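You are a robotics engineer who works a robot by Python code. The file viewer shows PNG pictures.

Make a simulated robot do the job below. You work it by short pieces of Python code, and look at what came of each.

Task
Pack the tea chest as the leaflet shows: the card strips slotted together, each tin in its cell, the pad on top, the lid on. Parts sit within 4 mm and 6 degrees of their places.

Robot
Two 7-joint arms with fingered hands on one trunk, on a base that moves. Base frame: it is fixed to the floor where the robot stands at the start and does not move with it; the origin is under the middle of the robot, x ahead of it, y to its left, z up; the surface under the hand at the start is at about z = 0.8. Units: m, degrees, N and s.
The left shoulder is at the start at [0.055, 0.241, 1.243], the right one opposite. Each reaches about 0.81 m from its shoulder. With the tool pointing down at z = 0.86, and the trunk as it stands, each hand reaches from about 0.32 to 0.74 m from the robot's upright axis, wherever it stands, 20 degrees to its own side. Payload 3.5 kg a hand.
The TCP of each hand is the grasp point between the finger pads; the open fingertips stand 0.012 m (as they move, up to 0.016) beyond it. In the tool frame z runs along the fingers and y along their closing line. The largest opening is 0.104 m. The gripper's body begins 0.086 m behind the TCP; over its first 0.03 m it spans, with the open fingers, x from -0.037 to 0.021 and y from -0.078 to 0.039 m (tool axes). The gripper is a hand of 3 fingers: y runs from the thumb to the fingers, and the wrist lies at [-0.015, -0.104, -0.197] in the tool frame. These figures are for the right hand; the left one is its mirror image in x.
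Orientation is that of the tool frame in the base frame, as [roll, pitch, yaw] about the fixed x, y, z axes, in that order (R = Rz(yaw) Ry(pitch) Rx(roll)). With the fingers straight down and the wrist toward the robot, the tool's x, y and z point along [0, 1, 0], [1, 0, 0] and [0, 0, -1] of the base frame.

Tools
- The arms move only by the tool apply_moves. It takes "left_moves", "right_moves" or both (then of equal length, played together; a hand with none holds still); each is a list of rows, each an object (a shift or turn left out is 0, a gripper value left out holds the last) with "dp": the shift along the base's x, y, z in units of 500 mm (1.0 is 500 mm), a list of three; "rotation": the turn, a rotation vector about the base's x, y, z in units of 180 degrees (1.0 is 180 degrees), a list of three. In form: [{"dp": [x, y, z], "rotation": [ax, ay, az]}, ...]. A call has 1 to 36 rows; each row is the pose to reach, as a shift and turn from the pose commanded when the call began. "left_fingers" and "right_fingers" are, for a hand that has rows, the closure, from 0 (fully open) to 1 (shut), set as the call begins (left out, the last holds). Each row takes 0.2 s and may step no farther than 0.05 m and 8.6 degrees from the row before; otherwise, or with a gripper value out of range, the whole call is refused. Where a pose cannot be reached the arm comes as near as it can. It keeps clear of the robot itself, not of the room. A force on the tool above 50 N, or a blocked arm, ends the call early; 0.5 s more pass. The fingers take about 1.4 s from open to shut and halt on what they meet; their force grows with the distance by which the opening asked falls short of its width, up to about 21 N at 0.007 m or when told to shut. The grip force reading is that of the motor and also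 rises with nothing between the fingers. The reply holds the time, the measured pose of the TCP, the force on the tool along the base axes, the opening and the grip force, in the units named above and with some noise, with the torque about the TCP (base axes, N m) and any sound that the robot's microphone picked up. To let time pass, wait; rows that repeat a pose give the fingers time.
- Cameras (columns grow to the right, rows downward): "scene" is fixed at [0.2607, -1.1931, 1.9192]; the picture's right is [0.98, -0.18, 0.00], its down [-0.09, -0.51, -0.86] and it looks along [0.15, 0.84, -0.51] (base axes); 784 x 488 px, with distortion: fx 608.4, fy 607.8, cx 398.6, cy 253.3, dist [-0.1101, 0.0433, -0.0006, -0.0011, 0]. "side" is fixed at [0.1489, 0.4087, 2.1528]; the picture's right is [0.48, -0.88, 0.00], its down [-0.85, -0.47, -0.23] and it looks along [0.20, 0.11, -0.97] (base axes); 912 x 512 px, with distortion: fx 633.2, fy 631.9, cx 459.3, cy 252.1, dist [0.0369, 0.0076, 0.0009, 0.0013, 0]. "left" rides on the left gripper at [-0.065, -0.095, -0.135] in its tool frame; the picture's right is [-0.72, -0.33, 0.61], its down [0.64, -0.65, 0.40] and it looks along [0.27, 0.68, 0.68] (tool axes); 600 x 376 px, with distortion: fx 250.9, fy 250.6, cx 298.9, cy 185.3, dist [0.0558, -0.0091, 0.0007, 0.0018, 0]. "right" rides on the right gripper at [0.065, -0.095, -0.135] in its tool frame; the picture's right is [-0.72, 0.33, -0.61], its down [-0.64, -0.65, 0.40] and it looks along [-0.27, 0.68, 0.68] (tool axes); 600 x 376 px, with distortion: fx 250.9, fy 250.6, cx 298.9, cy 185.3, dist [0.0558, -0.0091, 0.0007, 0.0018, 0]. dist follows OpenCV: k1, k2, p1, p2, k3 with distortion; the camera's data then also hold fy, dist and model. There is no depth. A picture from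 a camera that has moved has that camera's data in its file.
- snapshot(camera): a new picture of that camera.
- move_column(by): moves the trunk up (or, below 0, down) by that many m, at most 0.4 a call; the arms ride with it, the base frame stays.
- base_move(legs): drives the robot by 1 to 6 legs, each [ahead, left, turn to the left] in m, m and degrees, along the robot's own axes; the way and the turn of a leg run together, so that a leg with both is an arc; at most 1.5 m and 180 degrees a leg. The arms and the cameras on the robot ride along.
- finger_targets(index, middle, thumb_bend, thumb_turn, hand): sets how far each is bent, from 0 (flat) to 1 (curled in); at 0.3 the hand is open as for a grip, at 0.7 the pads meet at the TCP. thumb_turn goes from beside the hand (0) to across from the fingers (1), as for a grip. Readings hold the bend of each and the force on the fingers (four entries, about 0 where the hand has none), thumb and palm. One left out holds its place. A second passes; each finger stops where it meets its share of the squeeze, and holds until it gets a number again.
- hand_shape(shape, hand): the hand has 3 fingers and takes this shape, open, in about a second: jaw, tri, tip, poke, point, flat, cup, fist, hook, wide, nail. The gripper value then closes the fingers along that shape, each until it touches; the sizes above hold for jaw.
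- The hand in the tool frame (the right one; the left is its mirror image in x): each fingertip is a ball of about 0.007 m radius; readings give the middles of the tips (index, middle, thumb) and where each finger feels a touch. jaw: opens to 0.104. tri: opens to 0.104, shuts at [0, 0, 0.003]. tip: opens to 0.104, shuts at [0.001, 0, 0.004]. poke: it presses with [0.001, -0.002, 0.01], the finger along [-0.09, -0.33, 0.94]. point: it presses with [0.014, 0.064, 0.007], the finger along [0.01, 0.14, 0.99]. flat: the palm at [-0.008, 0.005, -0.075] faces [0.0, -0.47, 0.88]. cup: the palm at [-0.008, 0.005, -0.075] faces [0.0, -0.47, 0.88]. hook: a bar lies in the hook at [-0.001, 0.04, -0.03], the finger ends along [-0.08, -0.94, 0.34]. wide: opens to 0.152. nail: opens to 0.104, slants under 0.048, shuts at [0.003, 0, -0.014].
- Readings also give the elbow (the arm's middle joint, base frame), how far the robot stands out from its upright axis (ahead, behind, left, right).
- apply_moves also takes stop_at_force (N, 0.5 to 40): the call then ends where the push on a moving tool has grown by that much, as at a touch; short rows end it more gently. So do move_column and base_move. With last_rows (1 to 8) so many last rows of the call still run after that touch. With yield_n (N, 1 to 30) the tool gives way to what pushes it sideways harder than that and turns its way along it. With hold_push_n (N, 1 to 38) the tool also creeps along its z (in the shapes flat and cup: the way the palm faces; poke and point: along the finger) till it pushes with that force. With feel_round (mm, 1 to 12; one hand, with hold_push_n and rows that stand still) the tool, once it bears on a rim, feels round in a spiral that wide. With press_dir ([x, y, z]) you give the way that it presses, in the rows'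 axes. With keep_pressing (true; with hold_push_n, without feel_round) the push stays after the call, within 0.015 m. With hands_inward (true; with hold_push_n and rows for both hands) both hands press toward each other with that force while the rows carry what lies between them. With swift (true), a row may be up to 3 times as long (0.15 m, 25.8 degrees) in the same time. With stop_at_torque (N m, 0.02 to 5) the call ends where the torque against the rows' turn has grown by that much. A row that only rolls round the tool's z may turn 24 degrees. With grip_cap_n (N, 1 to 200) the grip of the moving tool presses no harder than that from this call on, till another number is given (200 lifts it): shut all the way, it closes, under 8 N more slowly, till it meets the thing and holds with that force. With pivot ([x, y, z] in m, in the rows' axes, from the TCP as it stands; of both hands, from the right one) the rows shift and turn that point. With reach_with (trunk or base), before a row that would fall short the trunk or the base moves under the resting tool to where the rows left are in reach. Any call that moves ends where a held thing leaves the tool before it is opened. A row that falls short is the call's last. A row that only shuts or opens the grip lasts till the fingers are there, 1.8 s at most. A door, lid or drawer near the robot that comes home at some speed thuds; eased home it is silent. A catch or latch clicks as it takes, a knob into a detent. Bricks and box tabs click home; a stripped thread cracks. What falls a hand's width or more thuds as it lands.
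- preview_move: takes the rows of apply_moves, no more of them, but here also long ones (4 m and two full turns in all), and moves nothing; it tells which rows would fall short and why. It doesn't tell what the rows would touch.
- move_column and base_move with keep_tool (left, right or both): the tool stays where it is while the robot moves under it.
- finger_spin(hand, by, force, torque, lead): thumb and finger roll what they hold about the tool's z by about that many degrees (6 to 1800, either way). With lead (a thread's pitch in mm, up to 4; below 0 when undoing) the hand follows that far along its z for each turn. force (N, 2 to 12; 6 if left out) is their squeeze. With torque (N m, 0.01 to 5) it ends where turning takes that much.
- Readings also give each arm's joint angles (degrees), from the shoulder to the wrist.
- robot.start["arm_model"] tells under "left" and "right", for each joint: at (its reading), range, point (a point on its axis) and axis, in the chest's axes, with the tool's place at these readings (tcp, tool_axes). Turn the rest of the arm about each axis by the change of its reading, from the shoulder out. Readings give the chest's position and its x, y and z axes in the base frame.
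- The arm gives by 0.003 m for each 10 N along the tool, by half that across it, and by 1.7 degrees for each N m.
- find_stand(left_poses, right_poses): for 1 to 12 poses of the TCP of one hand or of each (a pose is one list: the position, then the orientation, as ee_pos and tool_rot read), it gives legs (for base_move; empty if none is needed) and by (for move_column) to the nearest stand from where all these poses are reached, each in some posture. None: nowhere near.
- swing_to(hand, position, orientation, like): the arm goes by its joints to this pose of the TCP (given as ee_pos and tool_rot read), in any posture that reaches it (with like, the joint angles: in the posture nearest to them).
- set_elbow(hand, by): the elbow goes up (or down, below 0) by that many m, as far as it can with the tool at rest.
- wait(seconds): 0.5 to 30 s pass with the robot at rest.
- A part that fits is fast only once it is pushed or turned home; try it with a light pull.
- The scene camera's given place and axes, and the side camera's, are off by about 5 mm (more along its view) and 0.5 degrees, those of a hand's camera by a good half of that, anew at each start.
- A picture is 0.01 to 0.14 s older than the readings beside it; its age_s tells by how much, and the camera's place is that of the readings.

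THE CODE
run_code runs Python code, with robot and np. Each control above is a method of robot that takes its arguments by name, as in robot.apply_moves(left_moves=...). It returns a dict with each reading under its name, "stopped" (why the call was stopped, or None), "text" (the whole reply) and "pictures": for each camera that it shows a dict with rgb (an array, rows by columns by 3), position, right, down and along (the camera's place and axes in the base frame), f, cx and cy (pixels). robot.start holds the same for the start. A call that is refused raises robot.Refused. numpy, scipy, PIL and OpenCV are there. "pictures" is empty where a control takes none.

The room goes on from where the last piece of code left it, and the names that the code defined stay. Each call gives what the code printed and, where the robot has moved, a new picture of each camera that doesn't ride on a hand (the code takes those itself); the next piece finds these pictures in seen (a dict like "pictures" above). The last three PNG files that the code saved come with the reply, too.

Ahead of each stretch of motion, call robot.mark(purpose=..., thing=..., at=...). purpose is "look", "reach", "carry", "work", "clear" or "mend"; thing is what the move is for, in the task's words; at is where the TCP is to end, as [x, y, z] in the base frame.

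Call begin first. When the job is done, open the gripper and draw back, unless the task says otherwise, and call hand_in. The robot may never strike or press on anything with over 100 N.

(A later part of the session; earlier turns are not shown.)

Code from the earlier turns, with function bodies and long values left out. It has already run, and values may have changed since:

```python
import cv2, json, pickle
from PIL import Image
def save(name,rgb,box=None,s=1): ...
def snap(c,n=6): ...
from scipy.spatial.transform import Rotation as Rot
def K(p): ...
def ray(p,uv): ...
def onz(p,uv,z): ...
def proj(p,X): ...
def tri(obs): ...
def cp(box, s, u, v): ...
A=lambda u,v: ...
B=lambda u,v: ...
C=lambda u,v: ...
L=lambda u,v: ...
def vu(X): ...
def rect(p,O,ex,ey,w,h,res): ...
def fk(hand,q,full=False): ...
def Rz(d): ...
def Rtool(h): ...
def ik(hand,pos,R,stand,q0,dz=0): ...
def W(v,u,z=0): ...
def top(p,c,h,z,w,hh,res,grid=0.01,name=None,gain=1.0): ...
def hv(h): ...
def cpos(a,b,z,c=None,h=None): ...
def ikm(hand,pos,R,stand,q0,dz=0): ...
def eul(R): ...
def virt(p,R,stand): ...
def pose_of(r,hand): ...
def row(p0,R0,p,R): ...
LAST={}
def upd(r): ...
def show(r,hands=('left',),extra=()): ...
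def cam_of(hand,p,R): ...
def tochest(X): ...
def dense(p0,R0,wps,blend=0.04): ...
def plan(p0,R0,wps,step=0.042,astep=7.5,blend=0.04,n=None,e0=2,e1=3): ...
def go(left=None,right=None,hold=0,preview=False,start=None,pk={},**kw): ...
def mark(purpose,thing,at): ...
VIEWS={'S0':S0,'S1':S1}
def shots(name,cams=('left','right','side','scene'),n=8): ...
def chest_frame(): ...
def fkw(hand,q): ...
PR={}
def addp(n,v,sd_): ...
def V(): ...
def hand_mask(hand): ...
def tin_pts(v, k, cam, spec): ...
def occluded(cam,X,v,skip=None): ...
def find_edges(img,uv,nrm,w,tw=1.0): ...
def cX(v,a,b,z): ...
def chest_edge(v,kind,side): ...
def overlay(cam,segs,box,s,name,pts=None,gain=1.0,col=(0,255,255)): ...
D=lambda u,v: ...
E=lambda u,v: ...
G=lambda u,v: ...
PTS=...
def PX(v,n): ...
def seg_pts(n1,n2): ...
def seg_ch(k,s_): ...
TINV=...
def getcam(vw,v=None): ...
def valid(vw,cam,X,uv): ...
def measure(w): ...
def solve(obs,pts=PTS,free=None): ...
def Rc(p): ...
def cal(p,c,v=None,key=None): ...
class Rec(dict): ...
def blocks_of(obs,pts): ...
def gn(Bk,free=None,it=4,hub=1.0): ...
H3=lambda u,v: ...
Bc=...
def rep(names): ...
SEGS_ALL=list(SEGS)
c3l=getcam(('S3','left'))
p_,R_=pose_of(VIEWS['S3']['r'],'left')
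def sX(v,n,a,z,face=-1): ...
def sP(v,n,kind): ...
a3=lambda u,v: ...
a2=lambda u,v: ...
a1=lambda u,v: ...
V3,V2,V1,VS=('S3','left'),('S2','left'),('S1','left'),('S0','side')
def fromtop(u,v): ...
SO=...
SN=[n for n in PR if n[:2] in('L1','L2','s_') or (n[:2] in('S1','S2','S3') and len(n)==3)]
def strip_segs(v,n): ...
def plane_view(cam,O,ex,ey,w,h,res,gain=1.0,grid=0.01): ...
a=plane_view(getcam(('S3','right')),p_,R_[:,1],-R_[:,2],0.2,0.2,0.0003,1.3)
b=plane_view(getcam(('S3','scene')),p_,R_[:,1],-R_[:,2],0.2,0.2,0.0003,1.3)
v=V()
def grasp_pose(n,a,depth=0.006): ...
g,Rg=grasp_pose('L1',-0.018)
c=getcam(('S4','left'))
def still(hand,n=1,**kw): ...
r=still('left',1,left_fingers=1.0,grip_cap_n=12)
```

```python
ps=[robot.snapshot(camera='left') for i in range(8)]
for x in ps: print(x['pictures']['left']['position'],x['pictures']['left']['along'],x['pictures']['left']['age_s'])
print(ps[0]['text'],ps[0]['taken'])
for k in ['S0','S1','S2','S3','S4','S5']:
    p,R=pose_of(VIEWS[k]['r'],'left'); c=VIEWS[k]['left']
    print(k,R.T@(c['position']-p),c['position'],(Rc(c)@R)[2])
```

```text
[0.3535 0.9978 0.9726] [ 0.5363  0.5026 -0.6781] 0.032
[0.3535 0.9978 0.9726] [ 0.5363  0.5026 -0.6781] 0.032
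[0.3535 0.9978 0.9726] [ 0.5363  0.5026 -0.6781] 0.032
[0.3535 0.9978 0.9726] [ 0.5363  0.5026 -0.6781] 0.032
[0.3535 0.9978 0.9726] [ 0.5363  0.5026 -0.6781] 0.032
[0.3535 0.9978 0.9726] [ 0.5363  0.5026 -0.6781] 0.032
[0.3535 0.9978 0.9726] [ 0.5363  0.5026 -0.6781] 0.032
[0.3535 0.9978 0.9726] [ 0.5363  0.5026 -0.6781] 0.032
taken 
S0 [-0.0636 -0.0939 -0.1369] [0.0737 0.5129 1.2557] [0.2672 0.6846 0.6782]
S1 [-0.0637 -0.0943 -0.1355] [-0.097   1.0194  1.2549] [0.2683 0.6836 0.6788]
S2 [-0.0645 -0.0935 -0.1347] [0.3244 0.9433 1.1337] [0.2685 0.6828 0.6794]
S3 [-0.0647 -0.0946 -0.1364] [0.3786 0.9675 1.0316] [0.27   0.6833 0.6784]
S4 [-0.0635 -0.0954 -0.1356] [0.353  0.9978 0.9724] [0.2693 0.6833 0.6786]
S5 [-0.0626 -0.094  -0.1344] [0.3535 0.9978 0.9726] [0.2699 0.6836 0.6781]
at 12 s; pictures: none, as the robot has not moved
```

```python
CAMLOG={'left':[],'right':[]}
for k,S in VIEWS.items():
    for h in CAMLOG:
        if h in S: CAMLOG[h].append((pose_of(S['r'],h),S[h]['position'],Rc(S[h])))
def mount(h):
    M=Rot.from_matrix([Rcam@R for (p,R),cp_,Rcam in CAMLOG[h]]).mean().as_matrix()
    off=np.mean([(Rcam.T@M).T@(cp_-p) for (p,R),cp_,Rcam in CAMLOG[h]],axis=0)
    return off,M
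MOUNT={h:mount(h) for h in CAMLOG}; print(MOUNT)
def tool_from(cam,h):
    off,M=MOUNT[h]; R=Rc(cam).T@M; return cam['position']-R@off,R
def now(h):
    c=robot.snapshot(camera=h)['pictures'][h]; CAMLOG[h].append((pose_of(LAST,h),c['position'],Rc(c))); return tool_from(c,h)
for k in ['S3','S4','S5']: p,R=tool_from(VIEWS[k]['left'],'left'); print(k,p,np.round(eul(R),2))
addp('s_ch',0.003,0.001); addp('s_sw',0.0021,0.0005)
def sP(v,n,kind):
    HL=v['s_LL'] if n[0]=='L' else v['s_SL']; ch=v['s_ch']
    if isinstance(kind,str):
        sg=1 if kind[1]=='R' else -1; top=kind[0]=='T'; z=v['s_top'] if top else v['s_bot']; dz=-ch if top else ch
        m=kind[2:]
        if m=='': return sX(v,n,sg*(HL-ch*0.3),z+dz*0.3)
        if m=='c': return sX(v,n,sg*(HL-ch*0.3),z+dz*0.3,0)
        if m=='e': return sX(v,n,sg*HL,z+dz)
        if m=='t': return sX(v,n,sg*(HL-ch),z)
    if isinstance(kind,tuple): return sX(v,n,kind[0]*v['s_p']+kind[1]*(v['s_sw']+ch),v['s_top'] if n[0]=='L' else v['s_bot'])
    return sX(v,n,kind*v['s_p'],v['s_mid'] if n[0]=='L' else v['s_mid2'])
V4=('S4','left'); a4=lambda u,v:cp((180,110),4,u,v); b4=lambda u,v:cp((330,85),7,u,v)
SO4=[('L1',V4,'TRt',b4(998,64)),('L1',V4,'TRe',b4(1036,80)),('L1',V4,'BRe',b4(1086,312)),('L1',V4,'BRt',b4(1068,348)),('L1',V4,1,b4(513,616)),('L1',V4,(1,1),b4(477,480)),('L1',V4,(1,-1),b4(388,552)),('L1',V4,0,a4(630,455)),('L1',V4,'TL',a4(160,762)),
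('L2',V4,1,b4(750,862)),('L2',V4,(1,1),b4(733,724)),('L2',V4,(1,-1),b4(626,803)),('L2',V4,0,a4(716,607)),('L2',V4,-1,a4(458,790)),('L2',V4,'TL',a4(176,942)),('S1',V4,0.5,a4(1014,712)),('S1',V4,-0.5,a4(683,911))]
Bs=[(lambda v,n=n,vw=vw,k=k,uv=uv,s_=s_:(proj(getcam(vw,v),sP(v,n,k))-uv)/s_,(n,vw,k)) for lst,s_ in((SO,0.8),(SO4,0.6)) for n,vw,k,uv in lst]
for k in 'xyz':
    addp('S4left_t'+k,0,0.0002); addp('S4left_r'+k,0,0.05)
PTS['b2c'].append((V4,b4(224,134)))
def seg_s(n,a,b): return lambda v:(sP(v,n,a),sP(v,n,b))
SEG_S=[(V4,seg_s('L1','BLt','BRt'),0.62,0.83),(V4,seg_s('L2','BLt','BRt'),0.2,0.8),(V3,seg_s('L1','BLt','BRt'),0.18,0.82),(V3,seg_s('L2','BLt','BRt'),0.2,0.82),(V2,seg_s('L1','BLt','BRt'),0.3,0.82),(V2,seg_s('L2','BLt','BRt'),0.35,0.82),(V2,seg_s('S1','BLt','BRt'),0.4,0.6),(V4,seg_s('S1','BLt','BRt'),0.4,0.6)]
sd2,cost=gn(Bs,[n for n in PR if n in SN or n[:2]=='s_'],it=4)
SEGS=[s for s in SEGS_ALL if 'seg_pts' in s[1].__qualname__]+SEG_S
for w in (2.5,1.5,1.5):
    obs=measure(w); Bk=blocks_of(obs,PTS)+Bc+Bs; sdv,cost=gn(Bk,it=2); print(w,len(obs),cost)
rep([n for n in PR if n.split('_')[0] in('side','scene','left','right')]); rep([n for n in PR if n[0]=='c' or n[0]=='t']); rep([n for n in PR if n in SN or n[:2]=='s_'])
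v=V()
def strip_segs(v,n): return [(sP(v,n,a),sP(v,n,b)) for a,b in[('TLt','TRt'),('BLt','BRt'),('TLe','BLe'),('TRe','BRe')]]
c=getcam(V4)
overlay(c,sum([strip_segs(v,n) for n in['L1','L2','S1']],[]),(200,85,520,376),4,'a.png',gain=1.8,pts=[proj(c,sP(v,n,k)) for n,_,k,_ in SO4]);
```

```text
{'left': (array([-0.0638, -0.0943, -0.1356]), array([[-0.7191, -0.3262,  0.6135],
       [ 0.6408, -0.653 ,  0.4038],
       [ 0.2689,  0.6835,  0.6786]])), 'right': (array([ 0.065 , -0.0948, -0.135 ]), array([[-0.7198,  0.3268, -0.6124],
       [-0.6404, -0.653 ,  0.4043],
       [-0.2678,  0.6832,  0.6793]]))}
S3 [0.4427 1.0617 0.8961] [-179.98   -0.1   111.6 ]
S4 [0.4171 1.0919 0.8368] [-179.98   -0.02  111.61]
S5 [0.4176 1.092  0.8371] [179.97  -0.03 111.66]
2.5 105 236.597132277292
1.5 105 190.6468001340251
1.5 105 189.7335907021274
side_tx -0.0022±0.0019; side_rx -0.3683±0.1110; side_ty -0.0000±0.0026; side_ry -0.0788±0.0776; side_tz 0.0018±0.0020; side_rz -0.1875±0.0434; scene_tx -0.0028±0.0028; scene_rx -0.0099±0.0817; scene_ty -0.0009±0.0030; scene_ry 0.0117±0.0780; scene_tz -0.0013±0.0038; scene_rz 0.3649±0.0908; left_tx -0.0008±0.0012; left_rx -0.6112±0.0576; left_ty 0.0001±0.0011; left_ry 0.0095±0.0623; left_tz 0.0005±0.0012; left_rz -0.2796±0.0544; right_tx 0.0009±0.0014; right_rx -0.3515±0.0824; right_ty 0.0013±0.0010; right_ry -0.2982±0.0770; right_tz 0.0006±0.0011; right_rz -0.1152±0.0577
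tin_top 0.8650±0.0018; tin_bot 0.8040±0.0018; tin_r 0.0227±0.0001; tin_rb 0.0221±0.0001; cx 0.3065±0.0007; cy 0.6205±0.0008; ch 31.5076±0.2570; ca 0.1167±0.0007; cb 0.0893±0.0006; cz 0.8448±0.0021; tz 0.8035±0.0027; cia 0.1084±0.0020; cib 0.0803±0.0009; ciz 0.8514±0.0028; cfz 0.8104±0.0033
L1x 0.4248±0.0008; L1y 1.0770±0.0006; L1h 21.8283±0.1207; L1l 1.1050±0.5562; L2x 0.3961±0.0007; L2y 1.0654±0.0006; L2h 21.8993±0.1062; L2l 1.1080±0.4656; S1x 0.3673±0.0008; S1y 1.0538±0.0006; S1h 22.0225±0.1891; S1l 0.7399±0.5430; S2x 0.3388±0.0008; S2y 1.0421±0.0007; S2h 22.2508±0.2696; S2l 0.8535±1.0066; S3x 0.3109±0.0010; S3y 1.0310±0.0007; S3h 21.6413±0.5348; S3l 0.8455±0.9209; s_top 0.8426±0.0019; s_bot 0.8043±0.0019; s_LL 0.1082±0.0004; s_SL 0.0810±0.0003; s_p 0.0551±0.0002; s_mid 0.8244±0.0019; s_mid2 0.8211±0.0019; s_t 0.0029±0.0004; s_ch 0.0026±0.0002; s_sw 0.0019±0.0003
at 12 s; pictures: a.png
```

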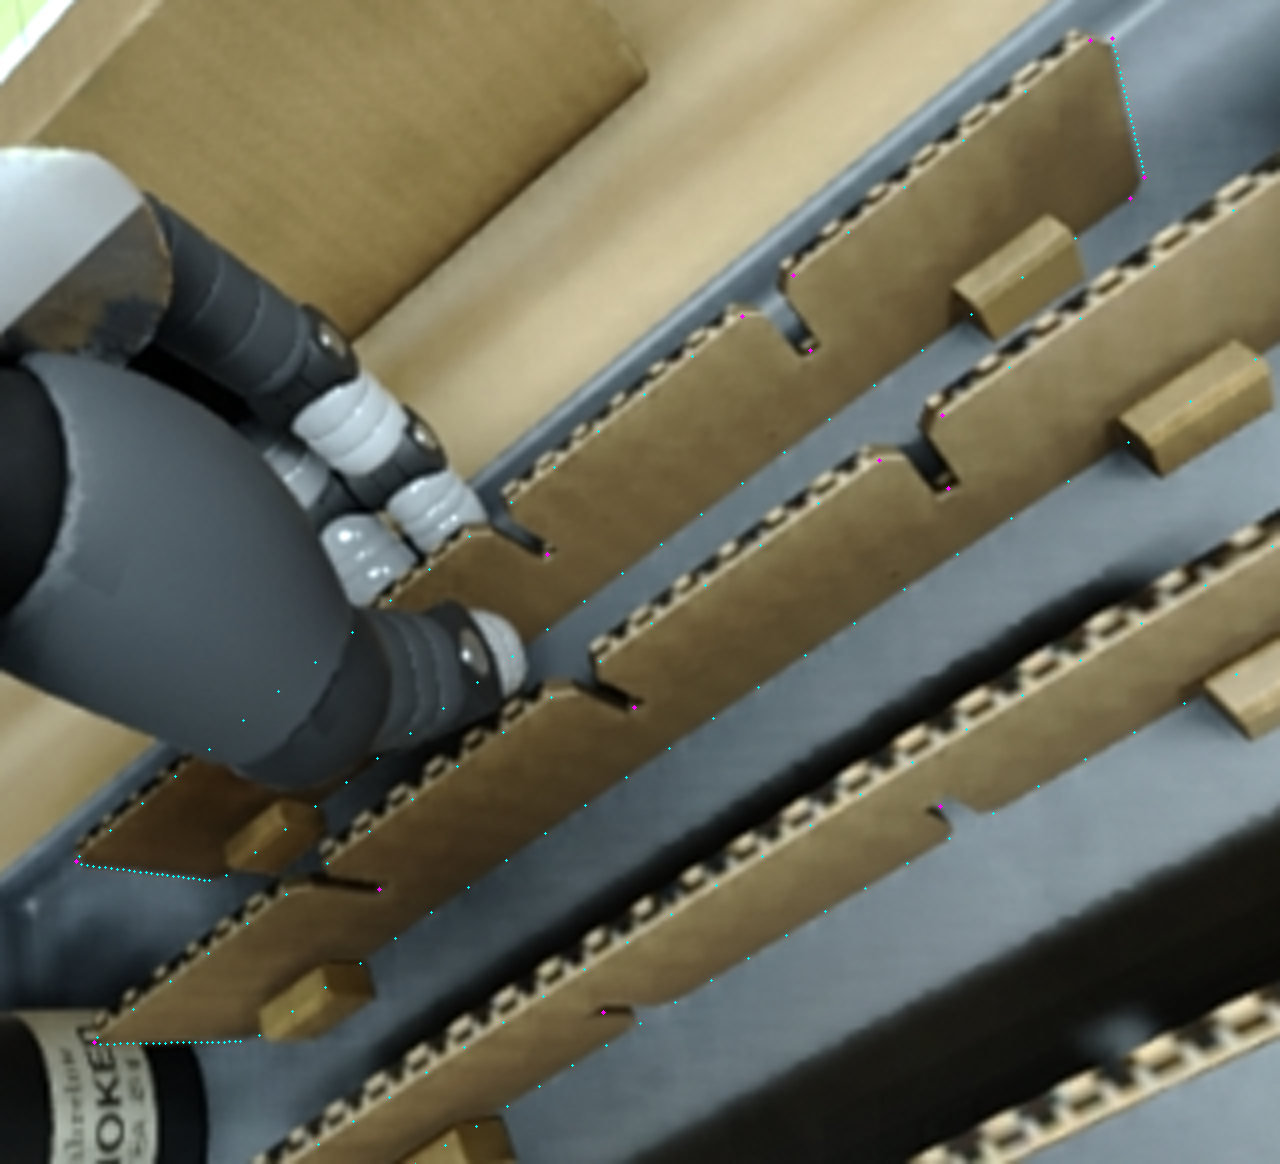

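```python
MOUNT['left']=(np.array([-0.065,-0.095,-0.135]),MOUNT['left'][1]); MOUNT['right']=(np.array([0.065,-0.095,-0.135]),MOUNT['right'][1])
_go=go
def go(left=None,right=None,start=None,**kw):
    st=dict(start or {})
    for h,w in(('left',left),('right',right)):
        if w is not None and h not in st: st[h]=now(h)
    return _go(left=left,right=right,start=st,**kw)
v=V(); CH=v['ch']; CC=np.array([v['cx'],v['cy'],0])
p,R=now('left')
loc=R.T@(sX(v,'L1',0,v['s_bot'],0)-p); print('strip bottom centre in tool',loc)
Rt=Rtool(CH); tgt=cpos(0,0.0275,0.861)-Rt@loc; print(tgt)
up=p.copy(); up[2]=0.935; over=tgt.copy(); over[2]=0.93
wps=[(up,R),(over,Rt),(tgt,Rt)]
go(left=wps,preview=True)
mark('carry','long card strip',tgt)
r=go(left=wps,pk=dict(blend=[0.035,0.03],step=0.04,e0=3,e1=4))
show(r,('left',),('left_fingertips',))
S=shots('S6')
print(tool_from(S['left'],'left')[0],np.round(eul(tool_from(S['left'],'left')[1]),2))
overlay(getcam(('S6','left')),[],(180,70,540,376),4,'a.png',gain=1.6);
overlay(getcam(('S6','right')),[],(0,25,260,260),5,'b.png',gain=1.3);
overlay(getcam(('S6','side')),[],(335,205,485,340),8,'c.png',gain=1.2);
```

```text
strip bottom centre in tool [-0.0178 -0.0001  0.0334]
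[0.3208 0.6501 0.8944]
16 rows every row is in reach
left fingertips at the last pose, as now bent (base frame): [[0.331, 0.646, 0.889], [0.322, 0.661, 0.891], [0.316, 0.644, 0.891]]
t 16.4 stopped: None
  left [0.321, 0.6478, 0.8932] [-179.5, 0.1, 121.2] F [0.6, -0.1, 0.6] T [-0.02, -0.02, 0.0] w 0.0 gf 12.0 ff [7.5, 4.1, 0.1, 0.0, 11.6, 0.0]
   q [24.5, 5.0, -41.5, 113.2, -17.6, -107.3, 57.8] elb [0.0363, 0.768, 0.9629]
  # left_fingertips: [[-0.0048, 0.0061, 0.0041], [0.0101, 0.0053, 0.0048], [0.0, -0.0069, 0.0033]]
  # left joints allow a turn about the tool's z of: [260.0, -20.0]
[0.3217 0.6489 0.8944] [-179.44    0.11  121.31]
at 16 s; pictures: scene, side, a.png, b.png, c.png
```

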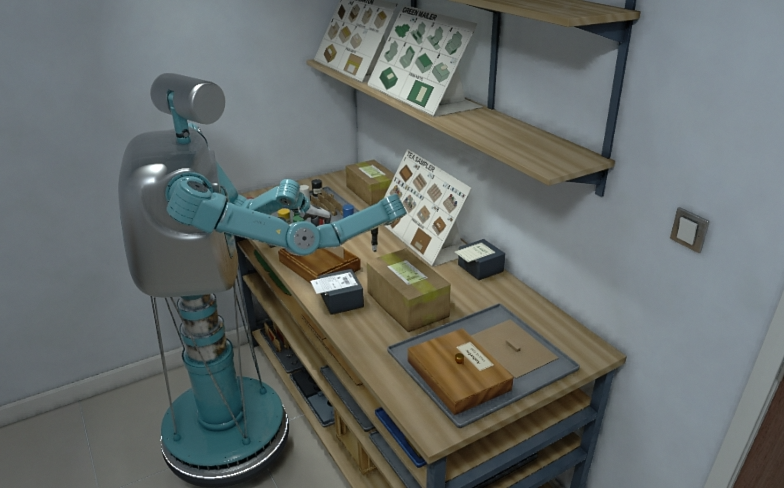

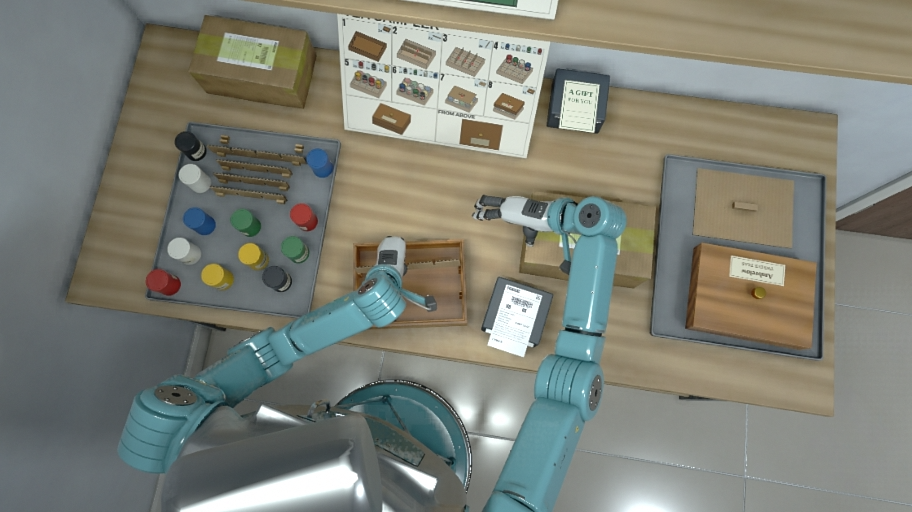

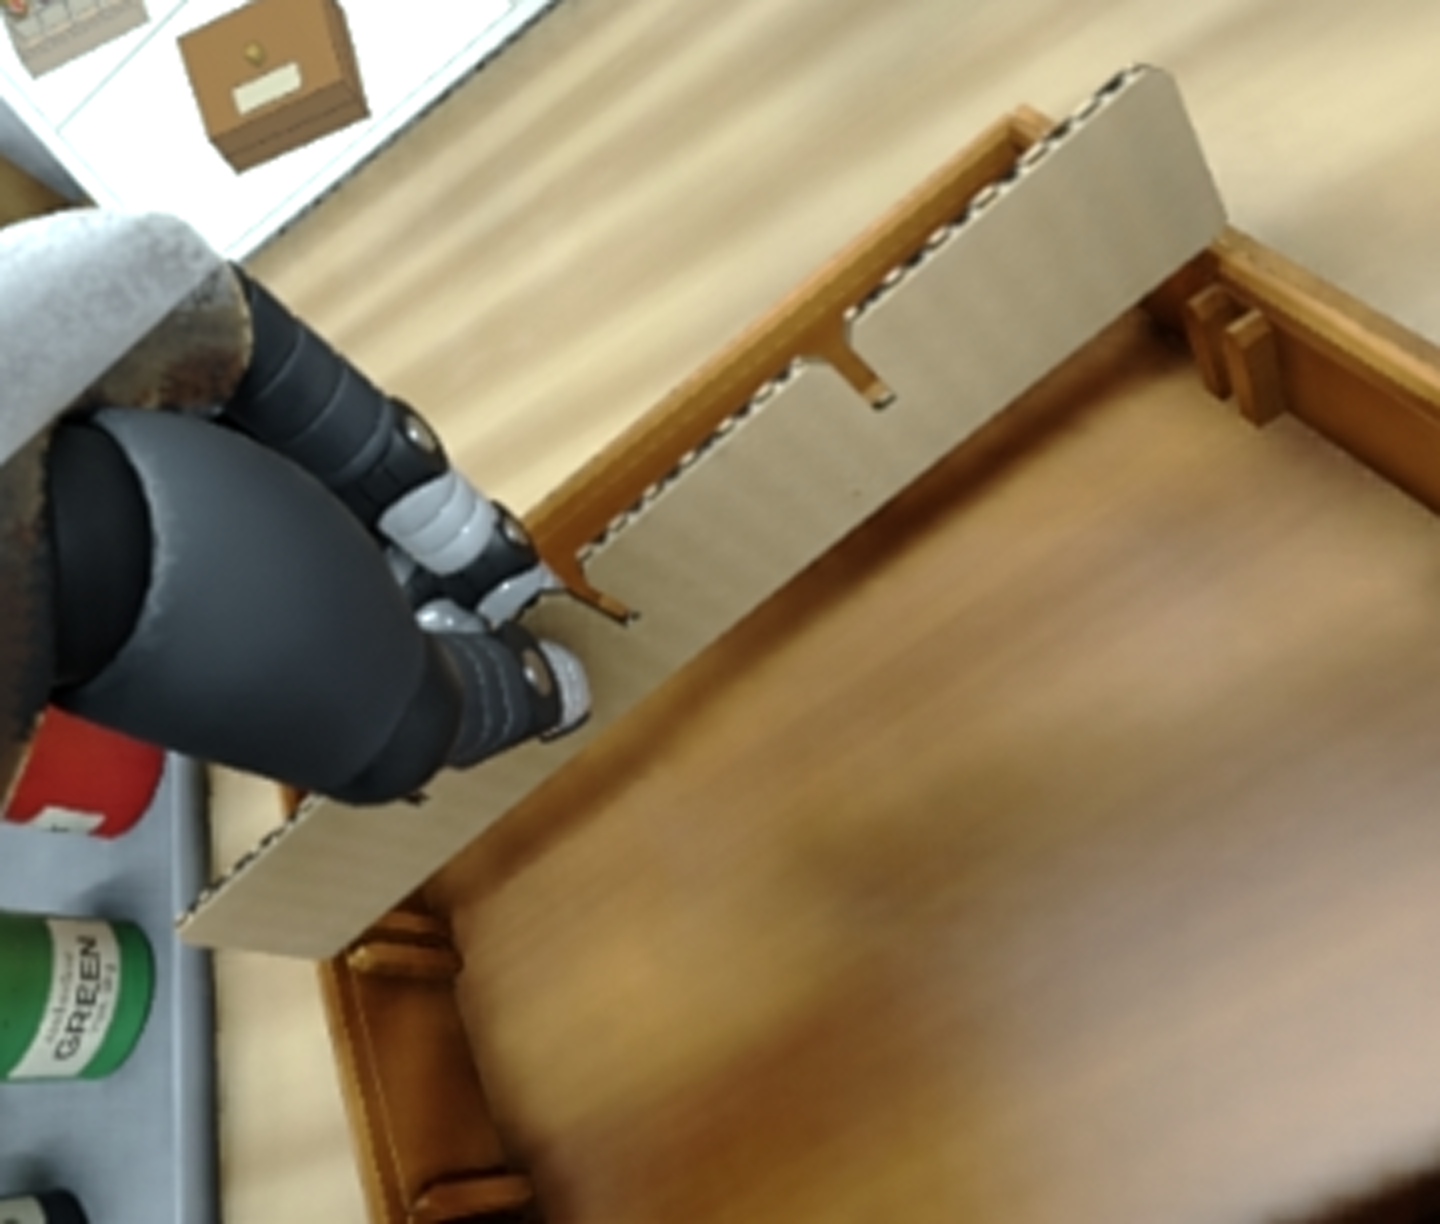

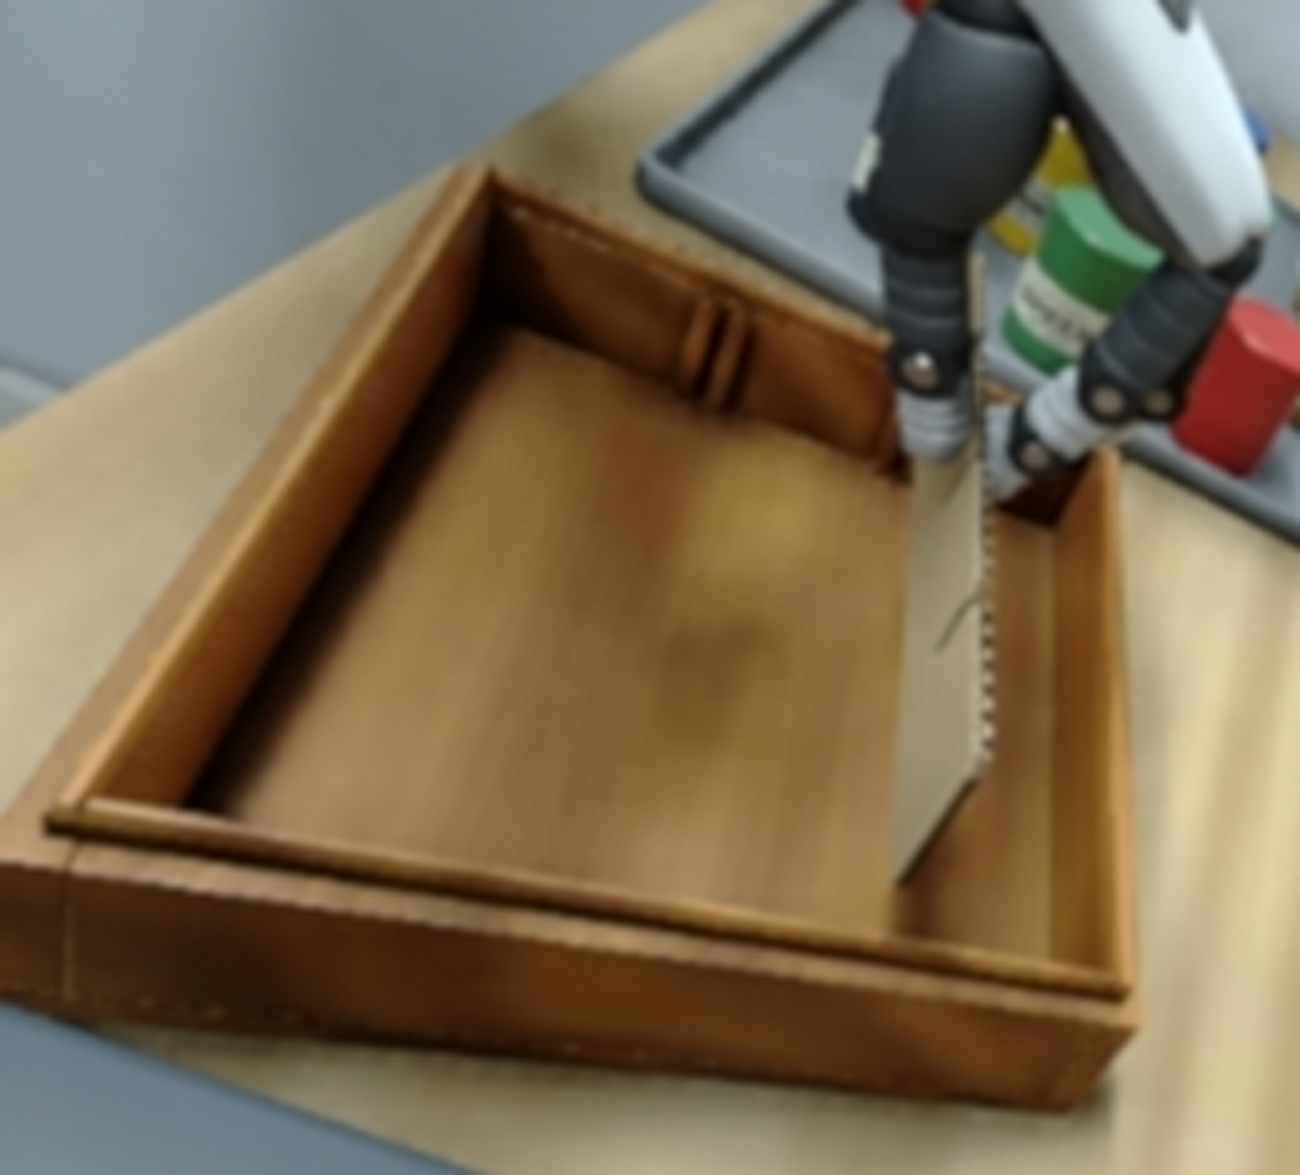

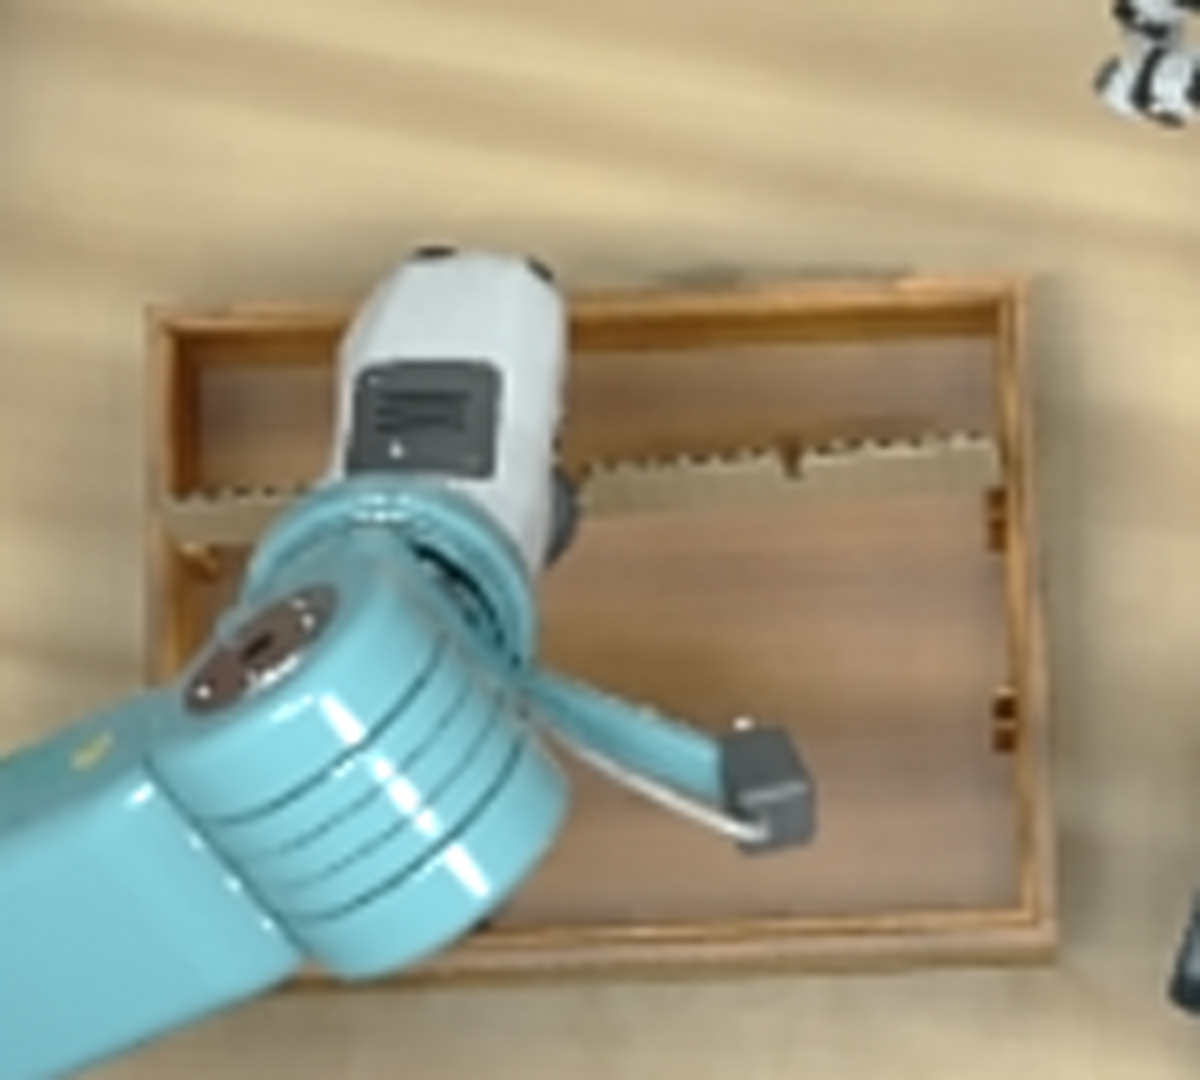

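```python
def sloc(v,n,kind,face=-1):
    """strip-local point: x along (right), y back, z up from the bottom edge"""
    HL=v['s_LL'] if n=='L' else v['s_SL']; ch=v['s_ch']; Hh=v['s_top']-v['s_bot']; y=face*v['s_t']/2
    if isinstance(kind,str):
        sg=1 if kind[1]=='R' else -1; top=kind[0]=='T'; z=Hh if top else 0; dz=-ch if top else ch; m=kind[2:]
        if m=='c': y=0
        a,z={'':(HL-ch*0.3,z+dz*0.3),'c':(HL-ch*0.3,z+dz*0.3),'e':(HL,z+dz),'t':(HL-ch,z)}[m]
        return np.array([sg*a,y,z])
    if isinstance(kind,tuple): return np.array([kind[0]*v['s_p']+kind[1]*(v['s_sw']+ch),y,Hh if n=='L' else 0])
    return np.array([kind*v['s_p'],y,(v['s_mid'] if n=='L' else v['s_mid2'])-v['s_bot']])
def body(v,key):
    R=Rz(v[key+'H']-90)@cv2.Rodrigues(np.radians([v[key+'Rx'],v[key+'Ry'],0.]))[0]
    return np.array([v[key+'X'],v[key+'Y'],v[key+'Z']]),R
def bP(v,key,n,kind,face=-1): o,R=body(v,key); return o+R@sloc(v,n,kind,face)
def newbody(key,X,h):
    for k,x in zip('XYZ',X): addp(key+k,x,0.02)
    addp(key+'H',h,5); addp(key+'Rx',0,10); addp(key+'Ry',0,5)
    return [key+k for k in('X','Y','Z','H','Rx','Ry')]
def fitbody(key,n,names,clicks,edges,ws=(2,1.5),extra=[]):
    global SEGS,TINV
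    Bh=[(lambda v,vw=vw,k=k,uv=uv,s_=s_:(proj(getcam(vw,v),bP(v,key,n,k))-uv)/s_,(vw,k)) for vw,k,uv,s_ in clicks]+extra
    if Bh: sd_,cost=gn(Bh,names,it=5,hub=2)
    keep=SEGS,TINV; TINV=[]
    SEGS=[(vw,(lambda v,a=a,b=b,fc=fc:(bP(v,key,n,a,fc),bP(v,key,n,b,fc))),t0,t1) for vw,a,b,t0,t1,fc in edges]
    for w in ws:
        ob=measure(w); Be=blocks_of(ob,{})[:-1]; sd_,cost=gn(Bh+Be,names,it=2)
    SEGS,TINV=keep; v=V()
    for f,tag in Bh:
        if abs(f(v)).max()>1.5: print('  click',tag,f(v).round(1))
    print('  edges',[(t[1][1],len(f(v)),round(float(np.median(f(v))*t[2]),2)) for f,t in Be])
    print('  ','; '.join(f"{k} {v[k]:.4f}±{sd_[k]:.4f}" for k in names)); return Bh+Be
def body_segs(v,key,n): return [(bP(v,key,n,a),bP(v,key,n,b)) for a,b in[('TLt','TRt'),('BLt','BRt'),('TLe','BLe'),('TRe','BRe')]]
def rib_segs(v):
    out=[]
    for sa in(-1,1):
        for b in(-0.0275,0.0275):
            for o in(-0.002,0.002): out.append((cX(v,sa*(v['cia']-0.005),b+o,v['cfz']),cX(v,sa*(v['cia']-0.005),b+o,v['cfz']+0.034)))
    return out
a6=lambda u,v:cp((180,70),4,u,v); b6=lambda u,v:cp((0,25),5,u,v); c6=lambda u,v:cp((335,205),8,u,v)
L6,R6,D6=('S6','left'),('S6','right'),('S6','side')
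nm=newbody('H6',cpos(0,0.0275,0.861),CH)
cl=[(L6,k,a6(*uv),0.7) for k,uv in [('TRt',(1150,66)),('TRe',(1168,76)),('BRe',(1228,216)),('BRt',(1217,243)),(1,(886,405)),((1,1),(855,324)),((1,-1),(809,361)),(0,(632,621)),((0,1),(588,560)),(-1,(422,800)),('TL',(178,938)),('BL',(330,960))]]
cl+=[(R6,k,b6(*uv),1.0) for k,uv in [('TRe',(972,780)),('BR',(896,880)),('TLc',(975,255)),(1,(938,648))]]+[(D6,'TRc',c6(998,438),0.7),(D6,'TLc',c6(160,503),0.7)]
B6=fitbody('H6','L',nm,cl,[(L6,'BLt','BRt',0.02,0.98,-1),(L6,'TRe','BRe',0.1,0.9,-1),(L6,'TLe','BLe',0.1,0.8,-1),(R6,'BLt','BRt',0.45,0.98,-1)])
v=V()
print('bottom ends in chest',tochest([bP(v,'H6','L',k,0) for k in('BLt','BRt','TLt','TRt')]))
segs=body_segs(v,'H6','L')+rib_segs(v)+[chest_edge(v,k,s_) for k in('ot','it','fl') for s_ in 'FBLR']
overlay(getcam(L6),segs,(240,80,600,376),4,'a.png',gain=1.6);
overlay(getcam(R6),segs,(0,25,260,260),5,'b.png',gain=1.3);
```

```text
click (('S6', 'left'), 'TRt') [-1.2  3.3]
  click (('S6', 'left'), 'BRt') [-0.6 -1.9]
  click (('S6', 'left'), (1, 1)) [1.6 0.8]
  click (('S6', 'left'), (1, -1)) [0.4 3.1]
  click (('S6', 'left'), (0, 1)) [0.2 2. ]
  click (('S6', 'left'), 'BL') [-2.4  0.1]
  click (('S6', 'right'), 'TRe') [-1.9  1.3]
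  click (('S6', 'right'), 'BR') [-2.5  2.8]
  click (('S6', 'right'), 1) [-0.8  2. ]
  edges [('left', 23, -0.32), ('left', 40, 0.05), ('left', 34, 0.05), ('right', 24, 0.55)]
   H6X 0.3294±0.0001; H6Y 0.6316±0.0001; H6Z 0.8610±0.0002; H6H 32.6758±0.0973; H6Rx -5.2134±0.3627; H6Ry -2.7570±0.1839
bottom ends in chest [[-0.1029  0.0229  0.8559]
 [ 0.1079  0.0277  0.866 ]
 [-0.1049  0.0264  0.894 ]
 [ 0.1059  0.0311  0.9042]]
at 16 s; pictures: a.png, b.png
```

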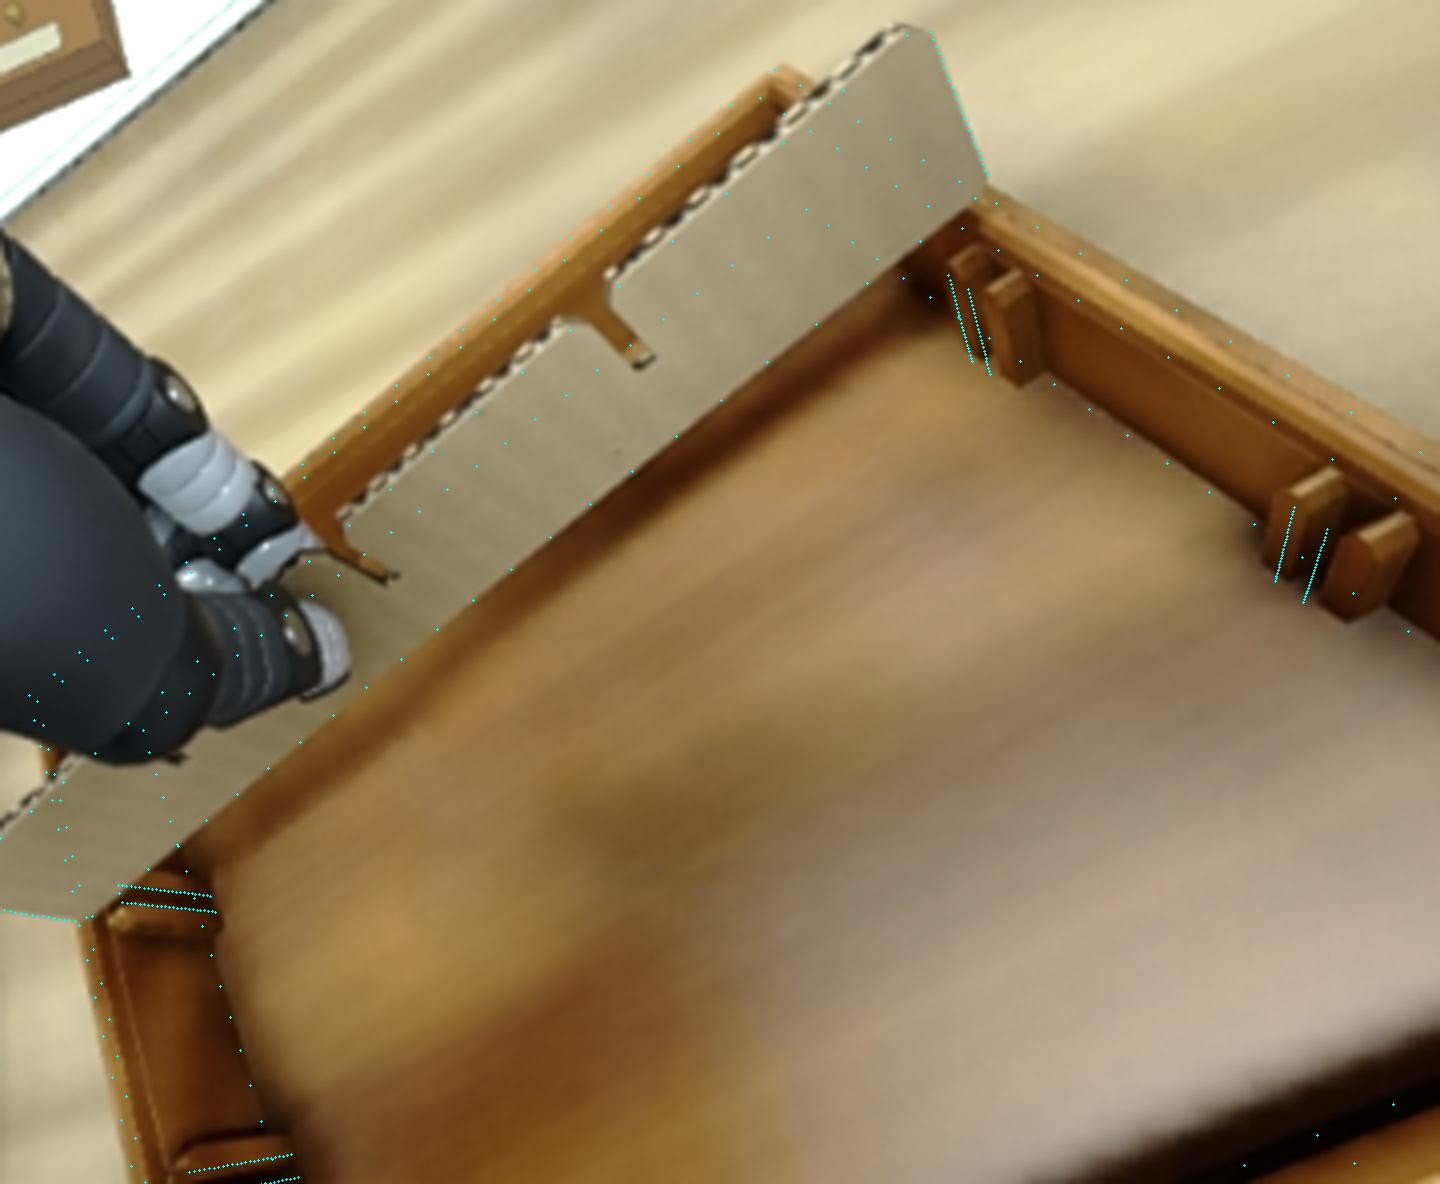

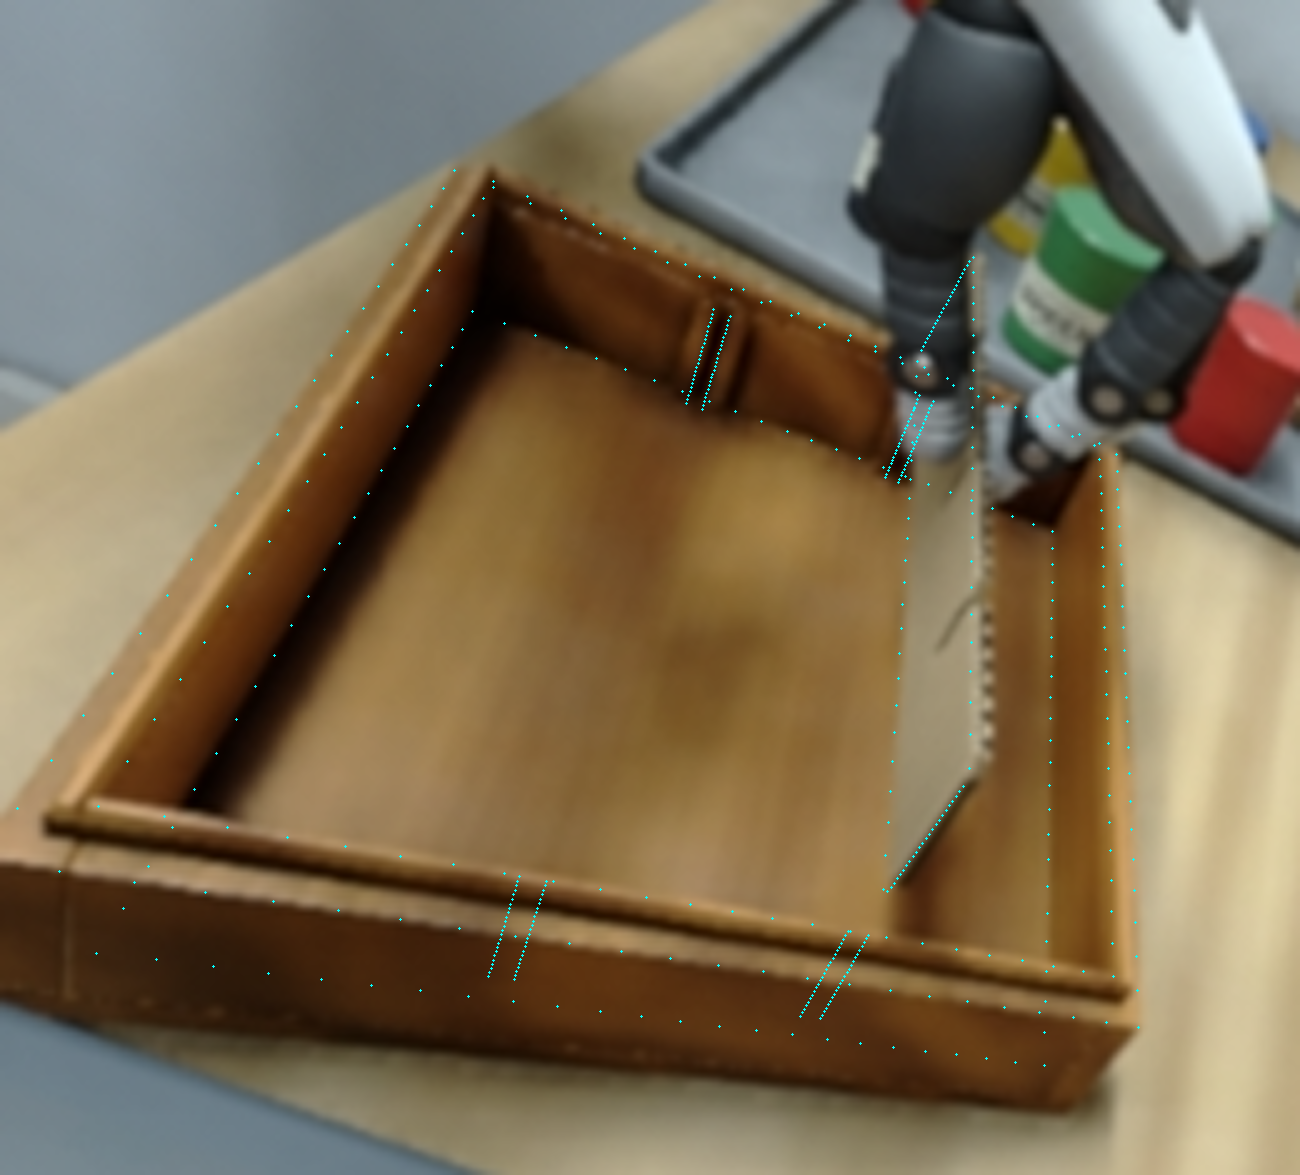

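```python
c=getcam(L6)
overlay(c,[],(420,75,600,245),7,'a.png',gain=1.8);
overlay(c,[],(215,265,345,376),9,'b.png',gain=2.4);
overlay(getcam(R6),[],(120,65,230,215),8,'c.png',gain=1.6);
```

```text
at 16 s; pictures: a.png, b.png, c.png
```

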